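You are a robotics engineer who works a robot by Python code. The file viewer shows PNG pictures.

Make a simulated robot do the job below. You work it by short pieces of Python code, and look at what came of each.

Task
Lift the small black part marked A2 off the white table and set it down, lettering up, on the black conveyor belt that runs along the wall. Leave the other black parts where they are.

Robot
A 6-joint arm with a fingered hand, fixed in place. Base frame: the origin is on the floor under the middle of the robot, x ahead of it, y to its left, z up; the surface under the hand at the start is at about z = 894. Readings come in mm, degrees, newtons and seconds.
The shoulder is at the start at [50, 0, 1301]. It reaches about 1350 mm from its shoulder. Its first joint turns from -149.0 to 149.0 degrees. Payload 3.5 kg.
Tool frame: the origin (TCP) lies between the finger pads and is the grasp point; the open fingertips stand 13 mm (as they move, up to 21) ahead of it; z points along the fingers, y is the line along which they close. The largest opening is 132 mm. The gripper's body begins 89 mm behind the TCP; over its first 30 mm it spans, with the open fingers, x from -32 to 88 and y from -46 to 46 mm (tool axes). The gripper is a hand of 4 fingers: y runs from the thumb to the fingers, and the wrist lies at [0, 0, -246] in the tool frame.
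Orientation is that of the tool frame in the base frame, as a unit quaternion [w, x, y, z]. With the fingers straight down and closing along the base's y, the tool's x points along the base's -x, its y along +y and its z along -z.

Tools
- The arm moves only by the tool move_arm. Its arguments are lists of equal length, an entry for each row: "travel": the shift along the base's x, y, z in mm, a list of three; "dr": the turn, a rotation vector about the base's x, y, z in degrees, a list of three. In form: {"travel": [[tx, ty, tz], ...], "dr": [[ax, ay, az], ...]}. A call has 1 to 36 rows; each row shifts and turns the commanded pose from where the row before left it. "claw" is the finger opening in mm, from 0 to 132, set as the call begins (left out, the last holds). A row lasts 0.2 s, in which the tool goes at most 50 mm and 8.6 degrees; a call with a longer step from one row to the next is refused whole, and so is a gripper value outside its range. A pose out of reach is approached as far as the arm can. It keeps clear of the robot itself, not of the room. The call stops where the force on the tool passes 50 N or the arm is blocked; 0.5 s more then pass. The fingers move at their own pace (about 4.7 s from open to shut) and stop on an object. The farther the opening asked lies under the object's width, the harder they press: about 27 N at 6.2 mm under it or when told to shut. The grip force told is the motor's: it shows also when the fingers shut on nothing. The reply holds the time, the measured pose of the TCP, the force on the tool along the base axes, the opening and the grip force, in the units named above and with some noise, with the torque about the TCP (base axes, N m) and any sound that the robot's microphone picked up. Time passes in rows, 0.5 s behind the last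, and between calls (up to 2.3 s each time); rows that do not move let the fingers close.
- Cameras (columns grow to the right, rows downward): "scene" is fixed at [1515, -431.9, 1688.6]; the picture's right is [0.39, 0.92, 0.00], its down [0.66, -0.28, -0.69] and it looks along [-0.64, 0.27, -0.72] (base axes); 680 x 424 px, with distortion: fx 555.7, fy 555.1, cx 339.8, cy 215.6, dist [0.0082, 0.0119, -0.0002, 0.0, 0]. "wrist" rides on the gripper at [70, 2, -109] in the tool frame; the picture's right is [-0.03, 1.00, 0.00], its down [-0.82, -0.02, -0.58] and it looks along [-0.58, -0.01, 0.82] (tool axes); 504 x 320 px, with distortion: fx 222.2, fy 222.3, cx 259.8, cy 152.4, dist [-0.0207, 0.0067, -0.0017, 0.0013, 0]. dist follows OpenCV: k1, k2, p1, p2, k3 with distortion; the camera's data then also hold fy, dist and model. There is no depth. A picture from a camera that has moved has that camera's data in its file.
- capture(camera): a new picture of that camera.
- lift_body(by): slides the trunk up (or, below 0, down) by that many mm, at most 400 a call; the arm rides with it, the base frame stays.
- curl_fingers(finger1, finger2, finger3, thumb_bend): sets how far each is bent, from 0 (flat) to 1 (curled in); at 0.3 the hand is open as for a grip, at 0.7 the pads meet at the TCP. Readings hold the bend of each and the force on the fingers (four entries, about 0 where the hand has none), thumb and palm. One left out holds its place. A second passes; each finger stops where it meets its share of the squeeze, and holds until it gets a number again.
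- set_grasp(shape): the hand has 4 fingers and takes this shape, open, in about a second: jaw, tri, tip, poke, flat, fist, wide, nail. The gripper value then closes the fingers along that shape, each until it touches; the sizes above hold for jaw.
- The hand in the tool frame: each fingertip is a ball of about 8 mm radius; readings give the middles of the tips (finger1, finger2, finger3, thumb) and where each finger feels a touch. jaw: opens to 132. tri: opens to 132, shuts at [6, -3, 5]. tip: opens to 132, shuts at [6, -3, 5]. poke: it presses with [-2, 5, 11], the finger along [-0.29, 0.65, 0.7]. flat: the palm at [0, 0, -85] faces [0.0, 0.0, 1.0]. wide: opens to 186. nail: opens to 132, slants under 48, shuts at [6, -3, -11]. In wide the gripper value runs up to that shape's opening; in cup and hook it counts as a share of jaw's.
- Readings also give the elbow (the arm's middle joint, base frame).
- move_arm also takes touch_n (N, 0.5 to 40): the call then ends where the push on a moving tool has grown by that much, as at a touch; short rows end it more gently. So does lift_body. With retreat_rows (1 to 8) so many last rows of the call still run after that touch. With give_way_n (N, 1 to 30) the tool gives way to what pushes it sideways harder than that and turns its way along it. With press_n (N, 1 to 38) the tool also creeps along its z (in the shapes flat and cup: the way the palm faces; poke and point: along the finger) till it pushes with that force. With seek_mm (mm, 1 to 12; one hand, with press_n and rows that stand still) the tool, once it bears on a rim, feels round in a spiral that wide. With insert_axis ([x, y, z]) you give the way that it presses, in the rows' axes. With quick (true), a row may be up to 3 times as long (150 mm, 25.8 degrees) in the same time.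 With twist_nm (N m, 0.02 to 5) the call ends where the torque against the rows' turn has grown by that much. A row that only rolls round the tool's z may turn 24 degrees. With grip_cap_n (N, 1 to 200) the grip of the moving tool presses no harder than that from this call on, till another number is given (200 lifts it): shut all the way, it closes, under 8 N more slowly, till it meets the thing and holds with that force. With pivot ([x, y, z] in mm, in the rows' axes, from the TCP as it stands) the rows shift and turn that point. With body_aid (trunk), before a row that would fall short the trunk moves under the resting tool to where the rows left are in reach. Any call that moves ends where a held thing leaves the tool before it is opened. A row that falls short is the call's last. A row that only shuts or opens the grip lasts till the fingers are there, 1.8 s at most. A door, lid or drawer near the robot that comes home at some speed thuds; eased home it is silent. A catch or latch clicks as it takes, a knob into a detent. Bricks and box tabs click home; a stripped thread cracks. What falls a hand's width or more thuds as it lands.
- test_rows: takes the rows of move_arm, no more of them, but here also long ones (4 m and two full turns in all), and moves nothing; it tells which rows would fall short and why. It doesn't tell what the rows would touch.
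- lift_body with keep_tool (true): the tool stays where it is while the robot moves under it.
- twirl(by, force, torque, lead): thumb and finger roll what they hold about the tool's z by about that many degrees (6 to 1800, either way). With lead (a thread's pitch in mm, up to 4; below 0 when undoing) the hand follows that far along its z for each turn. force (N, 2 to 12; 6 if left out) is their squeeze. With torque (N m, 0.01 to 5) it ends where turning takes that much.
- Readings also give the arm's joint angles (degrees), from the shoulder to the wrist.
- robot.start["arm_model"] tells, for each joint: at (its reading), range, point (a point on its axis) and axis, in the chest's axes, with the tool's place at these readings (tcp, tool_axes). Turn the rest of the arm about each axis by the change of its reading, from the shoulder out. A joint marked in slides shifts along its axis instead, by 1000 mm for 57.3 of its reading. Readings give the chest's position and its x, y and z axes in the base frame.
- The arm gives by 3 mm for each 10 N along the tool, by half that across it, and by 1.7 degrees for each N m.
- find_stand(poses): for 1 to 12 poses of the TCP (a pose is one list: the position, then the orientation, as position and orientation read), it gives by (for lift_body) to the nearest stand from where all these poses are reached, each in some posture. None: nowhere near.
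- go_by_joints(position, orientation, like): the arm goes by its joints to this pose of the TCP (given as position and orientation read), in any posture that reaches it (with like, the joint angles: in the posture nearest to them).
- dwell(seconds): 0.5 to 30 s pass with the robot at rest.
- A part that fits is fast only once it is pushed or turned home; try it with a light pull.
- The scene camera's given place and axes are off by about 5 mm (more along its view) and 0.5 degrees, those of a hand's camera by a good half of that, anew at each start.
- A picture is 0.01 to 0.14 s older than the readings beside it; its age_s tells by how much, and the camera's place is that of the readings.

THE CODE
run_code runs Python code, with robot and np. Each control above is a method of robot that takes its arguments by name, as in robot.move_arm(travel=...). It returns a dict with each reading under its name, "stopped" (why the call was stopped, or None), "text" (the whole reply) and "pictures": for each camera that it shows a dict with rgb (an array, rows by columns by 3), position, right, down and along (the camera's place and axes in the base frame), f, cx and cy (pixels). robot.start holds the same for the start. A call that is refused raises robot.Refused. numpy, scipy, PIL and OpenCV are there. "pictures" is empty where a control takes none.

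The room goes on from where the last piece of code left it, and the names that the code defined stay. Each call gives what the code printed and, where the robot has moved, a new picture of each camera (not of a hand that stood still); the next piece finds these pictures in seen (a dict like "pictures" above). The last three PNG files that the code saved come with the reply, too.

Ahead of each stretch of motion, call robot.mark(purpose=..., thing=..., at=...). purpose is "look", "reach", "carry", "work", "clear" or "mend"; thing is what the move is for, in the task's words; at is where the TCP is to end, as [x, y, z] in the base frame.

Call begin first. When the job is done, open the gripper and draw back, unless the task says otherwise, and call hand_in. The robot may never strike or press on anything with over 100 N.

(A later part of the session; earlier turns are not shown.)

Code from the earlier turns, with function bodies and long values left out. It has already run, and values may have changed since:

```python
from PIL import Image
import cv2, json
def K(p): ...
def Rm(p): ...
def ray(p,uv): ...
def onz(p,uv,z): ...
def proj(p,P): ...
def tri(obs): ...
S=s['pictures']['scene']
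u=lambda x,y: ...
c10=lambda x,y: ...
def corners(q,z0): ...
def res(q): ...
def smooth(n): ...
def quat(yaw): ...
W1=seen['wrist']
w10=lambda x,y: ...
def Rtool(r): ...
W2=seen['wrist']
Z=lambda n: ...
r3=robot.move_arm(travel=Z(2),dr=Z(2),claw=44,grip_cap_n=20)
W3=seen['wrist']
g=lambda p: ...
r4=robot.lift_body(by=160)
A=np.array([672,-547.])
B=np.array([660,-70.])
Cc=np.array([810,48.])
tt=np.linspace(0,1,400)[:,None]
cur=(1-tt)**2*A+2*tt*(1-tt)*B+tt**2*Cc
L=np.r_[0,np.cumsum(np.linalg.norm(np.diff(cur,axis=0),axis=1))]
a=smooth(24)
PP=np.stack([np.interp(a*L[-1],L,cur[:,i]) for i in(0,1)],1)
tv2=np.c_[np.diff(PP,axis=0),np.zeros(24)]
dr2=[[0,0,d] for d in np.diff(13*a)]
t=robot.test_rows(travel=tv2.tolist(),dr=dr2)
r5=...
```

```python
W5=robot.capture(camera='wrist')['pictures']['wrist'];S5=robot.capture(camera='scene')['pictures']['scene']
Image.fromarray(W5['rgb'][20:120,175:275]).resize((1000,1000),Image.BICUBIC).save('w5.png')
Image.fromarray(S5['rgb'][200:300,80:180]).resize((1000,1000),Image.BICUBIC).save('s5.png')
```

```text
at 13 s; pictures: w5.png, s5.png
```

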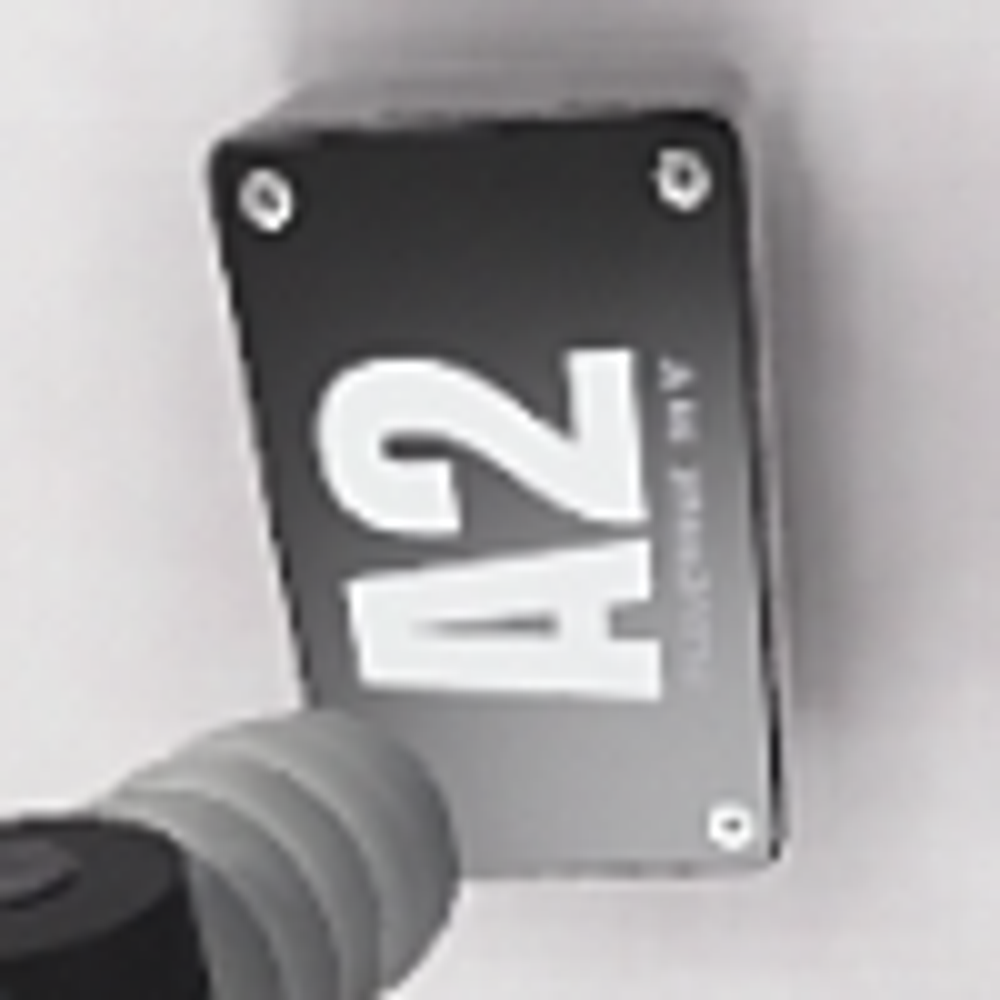

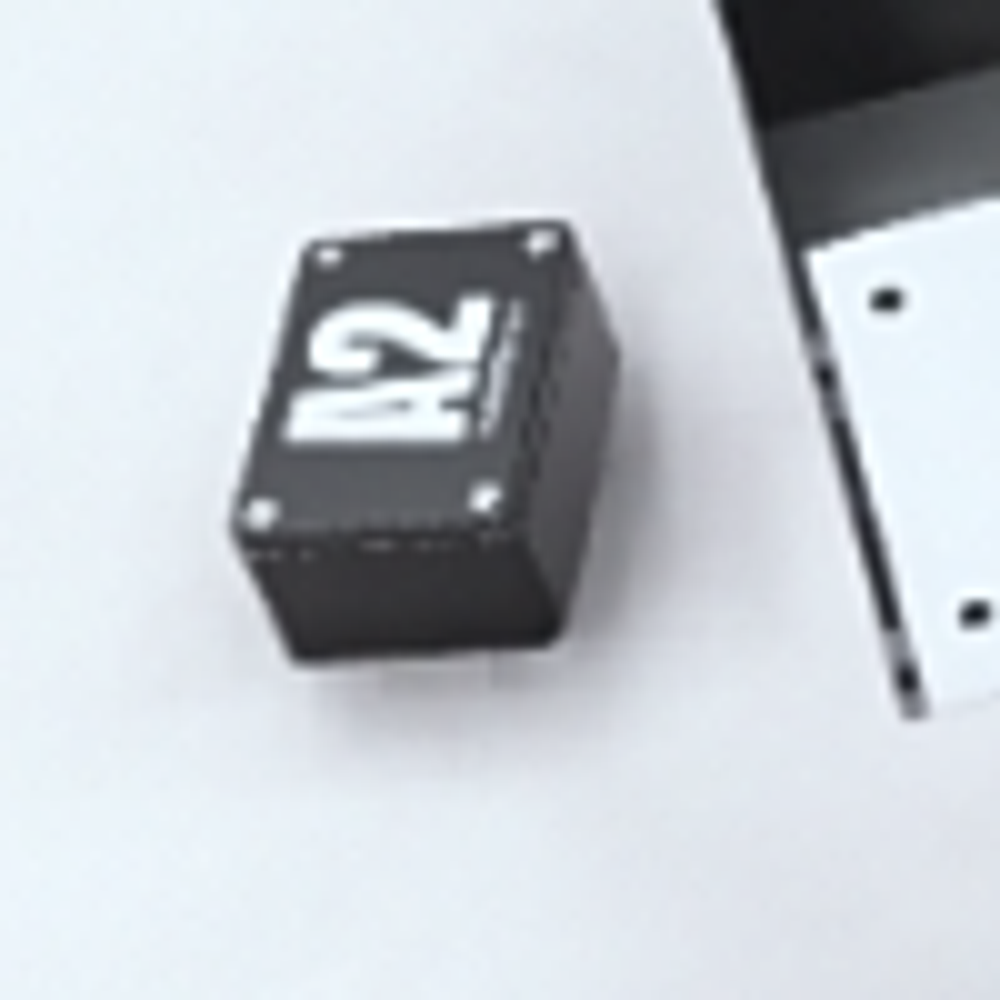

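```python
w5=lambda x,y:(175+(x+.5)/10-.5,20+(y+.5)/10-.5)
X5=[]
for a_,b_ in [((328,255),(266,199)),((541,241),(684,179)),((485,498),(731,825))]:
    x,e=tri([(S5,c10(*a_)),(W5,w5(*b_))]);X5.append(x);print(x,e,onz(W5,w5(*b_),856))
c5=(X5[0]+X5[2])/2;e=X5[2]-X5[1];print(c5,np.degrees(np.arctan2(e[1],e[0])))
e=X5[1]-X5[0];print(np.degrees(np.arctan2(e[1],e[0]))-90)
R=Rtool(r5);print('tool yaw',np.degrees(np.arctan2(-R[1,0],-R[0,0])))
# earlier close view: where the part really was, and lid height
for a_,b_,c_ in [((326,223),(216.5,102.5),(209,104)),((679,215),(315.5,101),(308,102)),((662,780),(301,209.5),(297.5,210.5)),((354,787),(231.5,211),(227.5,212))]:
    print(tri([(W1,w10(*a_)),(W2,b_)])[0],onz(W2,b_,856),onz(W3,c_,856))
```

```text
[ 617.7 -561.1  854.9] [array([0.3, 0. ]), array([-0.6,  0.2])] [ 617.7 -560.1  856. ]
[ 630.7 -519.8  855.2] [array([ 0.6, -0.1]), array([-1.1,  0.4])] [ 630.6 -518.4  856. ]
[ 698.  -540.4  855.9] [array([ 0.5, -0. ]), array([-0.7,  0.2])] [ 697.9 -539.4  856. ]
[ 657.8 -550.7  855.4] -17.025466418177473
-17.470971715679966
tool yaw -18.05850655394676
[ 632.5 -553.3  862.4] [ 634.8 -555.2  856. ] [ 634.4 -559.   856. ]
[ 645.8 -513.6  863.7] [ 649.5 -512.8  856. ] [ 649.  -516.2  856. ]
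[ 710.9 -535.8  862.7] [ 718.9 -536.7  856. ] [ 719.6 -539.2  856. ]
[ 697.4 -575.6  863. ] [ 705.  -579.4  856. ] [ 705.5 -582.5  856. ]
at 13 s; pictures: none, as the robot has not moved
```

```python
robot.mark(purpose="mend",thing="small black part marked A2",at=[658,-549,841])
a=np.diff(smooth(6));d=np.array([657.8,-549.0,0])-np.r_[r5['position'][:2],0]
r6=robot.move_arm(travel=(a[:,None]*d).tolist(),dr=[[0,0,1.0*k] for k in a],claw=88)
print(r6['position'],r6['gripper_width'],r6['stopped'])
if r6['gripper_width']>75 and not r6['stopped'] and np.linalg.norm(np.array(r6['position'][:2])-[658,-549])<4:
    r7=robot.lift_body(by=-161);print(r7['text'])
```

```text
[658.9, -552.5, 1002.9] 85.6 None
time: 16.3
position: [658.4, -551.3, 840.6]
orientation: [0.0, 0.148, 0.989, 0.0]
ft_force: [0.9, 0.4, -0.2]
wrist_torque: [0.0, 0.01, 0.02]
gripper_width: 85.6
finger_force: 0.1
shape: jaw
bend: [0.43, 0.43, 0.44, 0.44]
finger forces: [0.0, 0.1, 0.0, 0.0, 0.1, 0.1]
fingertips: [[17.6, 51.8, 4.9], [-17.7, 51.6, 5.2], [-18.1, -52.3, 5.0], [17.7, -52.0, 4.3]]
joint angles: [42.1, 0.0, 9.8, 9.8, -0.1, -90.1, -115.1]
elbow: [586.1, -485.4, 1086.1]
trunk travel left (down, up): [-753.0, 217.0]
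chest position: [0.9, 0.1, 1086.7]
chest axes: [[1.0, 0.0, 0.0], [0.0, 1.0, 0.0], [0.0, 0.0, 1.0]]
at 16 s; pictures: scene, wrist
```

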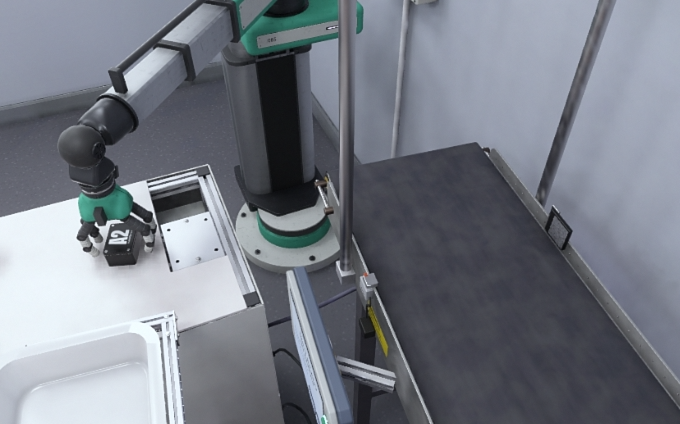

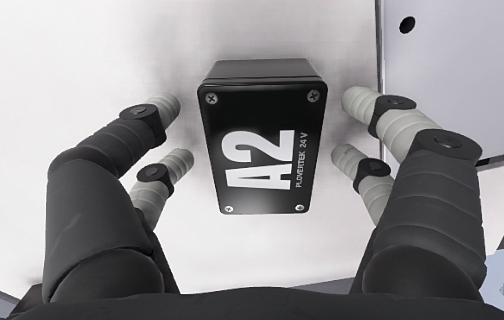

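```python
r8=robot.move_arm(travel=Z(2),dr=Z(2),claw=36,grip_cap_n=200)
print(r8['text'])
ff=np.array(r8['finger forces'])[[0,1,2,4]]
if ff.min()>15 and not r8['stopped']:
    robot.mark(purpose="carry",thing="small black part marked A2",at=[810,48,920])
    r9=robot.lift_body(by=150);print(r9['text'])
```

```text
time: 17.8
position: [658.7, -550.8, 842.2]
orientation: [0.0, 0.148, 0.989, 0.0]
ft_force: [0.6, 0.7, -0.9]
mean force: [-0.13, 0.06, 0.38]
wrist_torque: [-0.02, 0.0, 0.03]
gripper_width: 50.0
finger_force: 26.8
shape: jaw
bend: [0.56, 0.56, 0.55, 0.54]
finger forces: [24.2, 24.3, 24.7, 0.0, 23.8, 0.0]
fingertips: [[17.9, 30.0, 5.7], [-17.8, 30.8, 5.1], [-17.7, -32.7, 5.6], [17.0, -33.0, 5.1]]
touch: [[17.6, 26.4, 4.9], [-18.1, 26.1, 5.2], [-18.2, -28.8, 4.6], [17.7, -27.9, 4.8]]
joint angles: [42.1, 0.0, 9.8, 9.8, -0.1, -90.1, -115.1]
elbow: [585.4, -485.1, 1090.7]
joints allow a turn about the tool's z of: [280.0, -50.0]
trunk travel left (down, up): [-753.0, 217.0]
chest position: [-0.4, -0.6, 1086.9]
chest axes: [[1.0, 0.0, 0.0], [0.0, 1.0, 0.0], [0.0, 0.0, 1.0]]
time: 20.1
position: [658.4, -551.3, 991.6]
orientation: [0.0, 0.148, 0.989, 0.0]
ft_force: [0.1, 0.2, -0.3]
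wrist_torque: [0.03, 0.0, -0.01]
gripper_width: 50.0
finger_force: 27.0
shape: jaw
bend: [0.56, 0.56, 0.55, 0.54]
finger forces: [24.1, 24.3, 24.7, 0.0, 23.7, 0.1]
fingertips: [[17.9, 30.0, 5.7], [-17.8, 30.8, 5.1], [-17.7, -32.7, 5.6], [17.0, -33.0, 5.1]]
touch: [[18.2, 26.8, 4.2], [-18.4, 26.0, 4.9], [-18.0, -29.0, 4.9], [18.3, -27.6, 5.2]]
joint angles: [42.1, 0.0, 9.8, 9.8, -0.1, -90.1, -115.1]
elbow: [583.7, -482.2, 1238.8]
trunk travel left (down, up): [-903.0, 67.0]
chest position: [0.7, -0.4, 1237.7]
chest axes: [[1.0, 0.0, 0.0], [0.0, 1.0, 0.0], [0.0, 0.0, 1.0]]
at 20 s; pictures: scene, wrist
```

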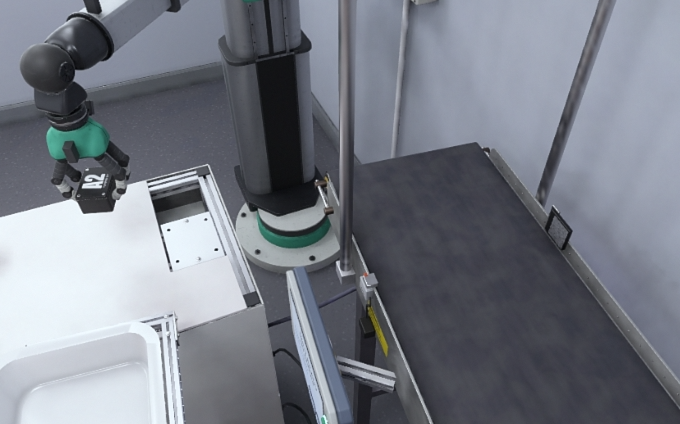

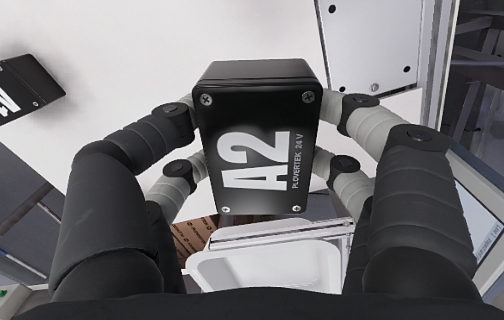

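```python
W9=seen['wrist']
A=np.array([658,-550.]);B=np.array([660,-70.]);Cc=np.array([810,48.])
cur=(1-tt)**2*A+2*tt*(1-tt)*B+tt**2*Cc
L=np.r_[0,np.cumsum(np.linalg.norm(np.diff(cur,axis=0),axis=1))]
n=28;a=smooth(n);PP=np.stack([np.interp(a*L[-1],L,cur[:,i]) for i in(0,1)],1)
tv2=np.c_[np.diff(PP,axis=0),np.zeros(n)];dr2=[[0,0,d] for d in np.diff(11.5*a)]
t=robot.test_rows(travel=tv2.tolist(),dr=dr2);print(t['text'])
if 'every row' in t['text']:
    robot.mark(purpose="carry",thing="small black part marked A2",at=[810,48,920])
    r10=robot.move_arm(travel=tv2.tolist(),dr=dr2);print(r10['text'])
```

```text
every row is in reach
fingertips at the last pose, as now bent (base frame): [[796.0, 80.0, 987.0], [832.0, 76.0, 987.0], [826.0, 12.0, 987.0], [790.0, 16.0, 987.0]]
time: 26.1
position: [811.1, 47.3, 992.0]
orientation: [-0.002, 0.049, 0.999, -0.001]
ft_force: [0.0, -0.5, -1.7]
wrist_torque: [0.02, 0.03, 0.0]
gripper_width: 49.9
finger_force: 27.5
shape: jaw
bend: [0.56, 0.56, 0.55, 0.54]
finger forces: [24.1, 24.3, 24.9, 0.0, 23.6, 0.1]
fingertips: [[17.9, 30.0, 5.7], [-17.8, 30.8, 5.1], [-17.7, -32.7, 5.6], [17.0, -33.0, 5.1]]
touch: [[17.7, 27.6, 4.7], [-18.2, 25.5, 4.7], [-17.8, -28.8, 5.0], [18.0, -28.0, 4.4]]
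joint angles: [-3.5, 0.0, 8.1, 8.1, -0.1, -90.2, -80.9]
elbow: [712.0, 43.2, 1235.5]
joints allow a turn about the tool's z of: [250.0, -90.0]
trunk travel left (down, up): [-903.0, 67.0]
chest position: [0.6, -0.4, 1237.7]
chest axes: [[1.0, 0.0, 0.0], [0.0, 1.0, 0.0], [0.0, 0.0, 1.0]]
at 26 s; pictures: scene, wrist
```

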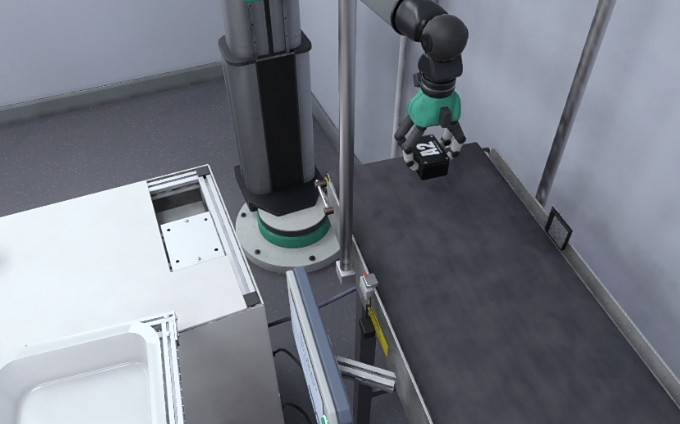

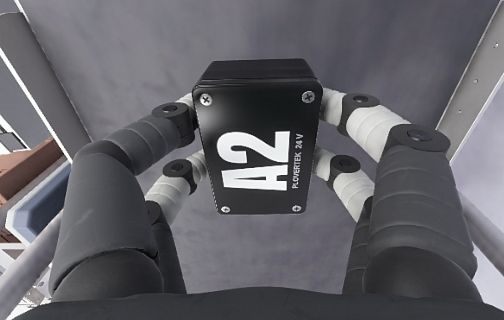

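```python
r11=robot.lift_body(by=-82,touch_n=4);print(r11['text'])
```

```text
time: 30.5
position: [811.3, 46.9, 927.0]
orientation: [-0.001, 0.049, 0.999, -0.002]
ft_force: [-0.6, 0.3, 2.0]
wrist_torque: [-0.09, -0.04, 0.02]
gripper_width: 50.0
finger_force: 27.6
shape: jaw
bend: [0.56, 0.56, 0.55, 0.54]
finger forces: [25.0, 25.2, 25.3, 0.1, 24.8, 0.0]
fingertips: [[17.9, 30.0, 5.7], [-17.8, 30.8, 5.1], [-17.7, -32.7, 5.6], [17.0, -33.0, 5.1]]
touch: [[18.6, 27.3, 4.7], [-18.0, 27.1, 4.7], [-17.5, -28.2, 4.7], [18.2, -28.4, 5.2]]
joint angles: [-3.6, 0.0, 8.1, 8.1, -0.2, -90.1, -80.9]
elbow: [710.8, 40.5, 1174.1]
trunk travel left (down, up): [-839.0, 131.0]
chest position: [-0.6, -0.1, 1173.5]
chest axes: [[1.0, 0.0, 0.0001], [0.0, 1.0, 0.0], [-0.0001, 0.0, 1.0]]
stopped: the force on the tool changed by as much as was asked; the commanded pose is now the measured one
at 30 s; pictures: scene, wrist
```

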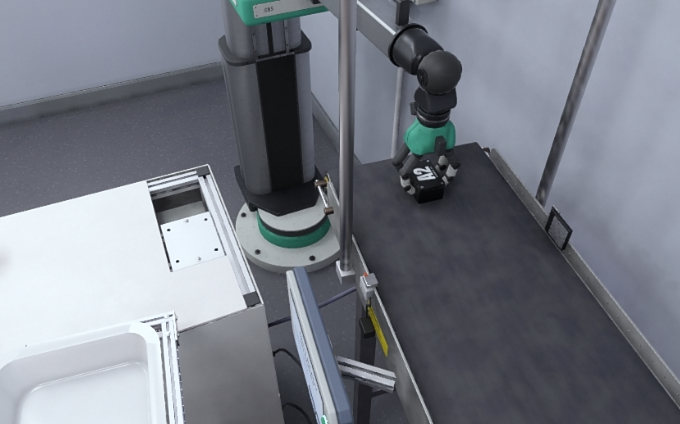

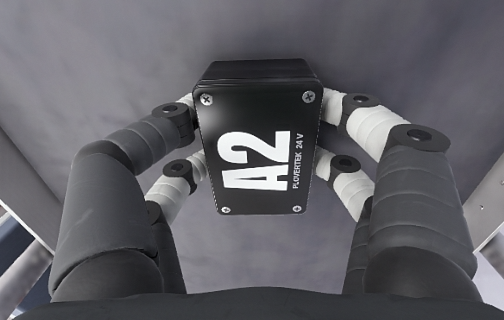

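```python
d=robot.dwell(seconds=0.5);print(d['text'])
fz=d.get('mean force',d['ft_force'])[2]
if fz>0.5:
    robot.mark(purpose="clear",thing="small black part marked A2",at=[811,47,1045])
    r12=robot.move_arm(travel=Z(2),dr=Z(2),claw=88);print(r12['gripper_width'],r12['finger forces'],r12['stopped'])
    if r12['gripper_width']>70:
        r13=robot.lift_body(by=118);print(r13['text'])
```

```text
time: 31.0
position: [811.3, 46.9, 927.1]
orientation: [-0.001, 0.049, 0.999, -0.002]
ft_force: [1.1, 0.9, 3.2]
mean force: [0.38, 0.32, 1.66]
wrist_torque: [-0.03, -0.04, 0.04]
gripper_width: 50.0
finger_force: 26.9
shape: jaw
bend: [0.56, 0.56, 0.55, 0.54]
finger forces: [24.9, 25.2, 25.3, 0.1, 24.8, 0.0]
fingertips: [[17.9, 30.0, 5.7], [-17.8, 30.8, 5.1], [-17.7, -32.7, 5.6], [17.0, -33.0, 5.1]]
touch: [[17.6, 26.6, 4.3], [-17.7, 26.8, 4.5], [-18.5, -28.0, 4.7], [18.6, -27.8, 4.9]]
joint angles: [-3.6, 0.0, 8.1, 8.1, -0.2, -90.1, -80.9]
elbow: [710.8, 40.5, 1174.1]
trunk travel left (down, up): [-839.0, 131.0]
chest position: [-0.6, -0.1, 1173.5]
chest axes: [[1.0, 0.0, 0.0001], [0.0, 1.0, 0.0], [-0.0001, 0.0, 1.0]]
84.2 [0.0, 0.0, 0.1, 0.0, 0.0, 0.0] None
time: 34.5
position: [811.0, 46.4, 1047.4]
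orientation: [-0.002, 0.049, 0.999, -0.001]
ft_force: [0.2, 0.0, 0.0]
wrist_torque: [-0.01, -0.04, -0.02]
gripper_width: 84.2
finger_force: 0.0
shape: jaw
bend: [0.44, 0.43, 0.44, 0.45]
finger forces: [0.0, 0.0, 0.1, 0.0, 0.0, 0.0]
fingertips: [[18.3, 52.2, 4.8], [-18.4, 52.4, 4.1], [-17.7, -50.8, 4.5], [18.1, -51.7, 4.8]]
joint angles: [-3.5, 0.0, 8.1, 8.1, -0.1, -90.2, -80.9]
elbow: [710.6, 40.0, 1291.5]
trunk travel left (down, up): [-957.0, 13.0]
chest position: [0.6, -0.2, 1292.5]
chest axes: [[1.0, 0.0, 0.0002], [0.0, 1.0, 0.0001], [-0.0002, -0.0001, 1.0]]
at 34 s; pictures: scene, wrist
```

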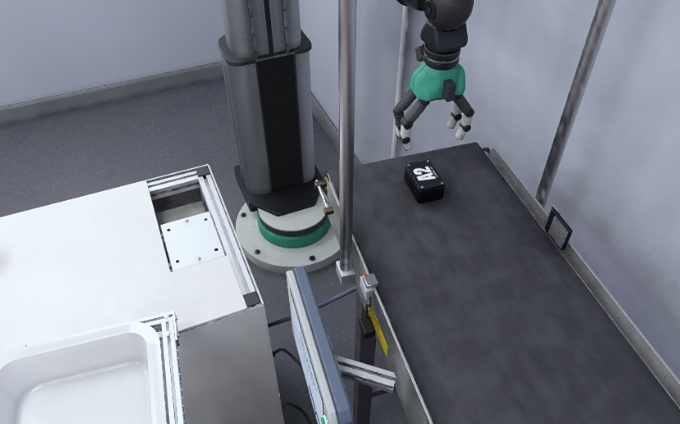

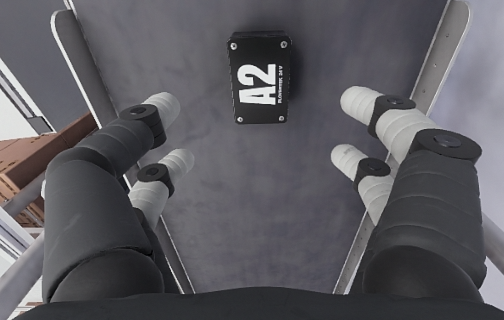

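Request:
hand_in()

```text
Handed in.
```

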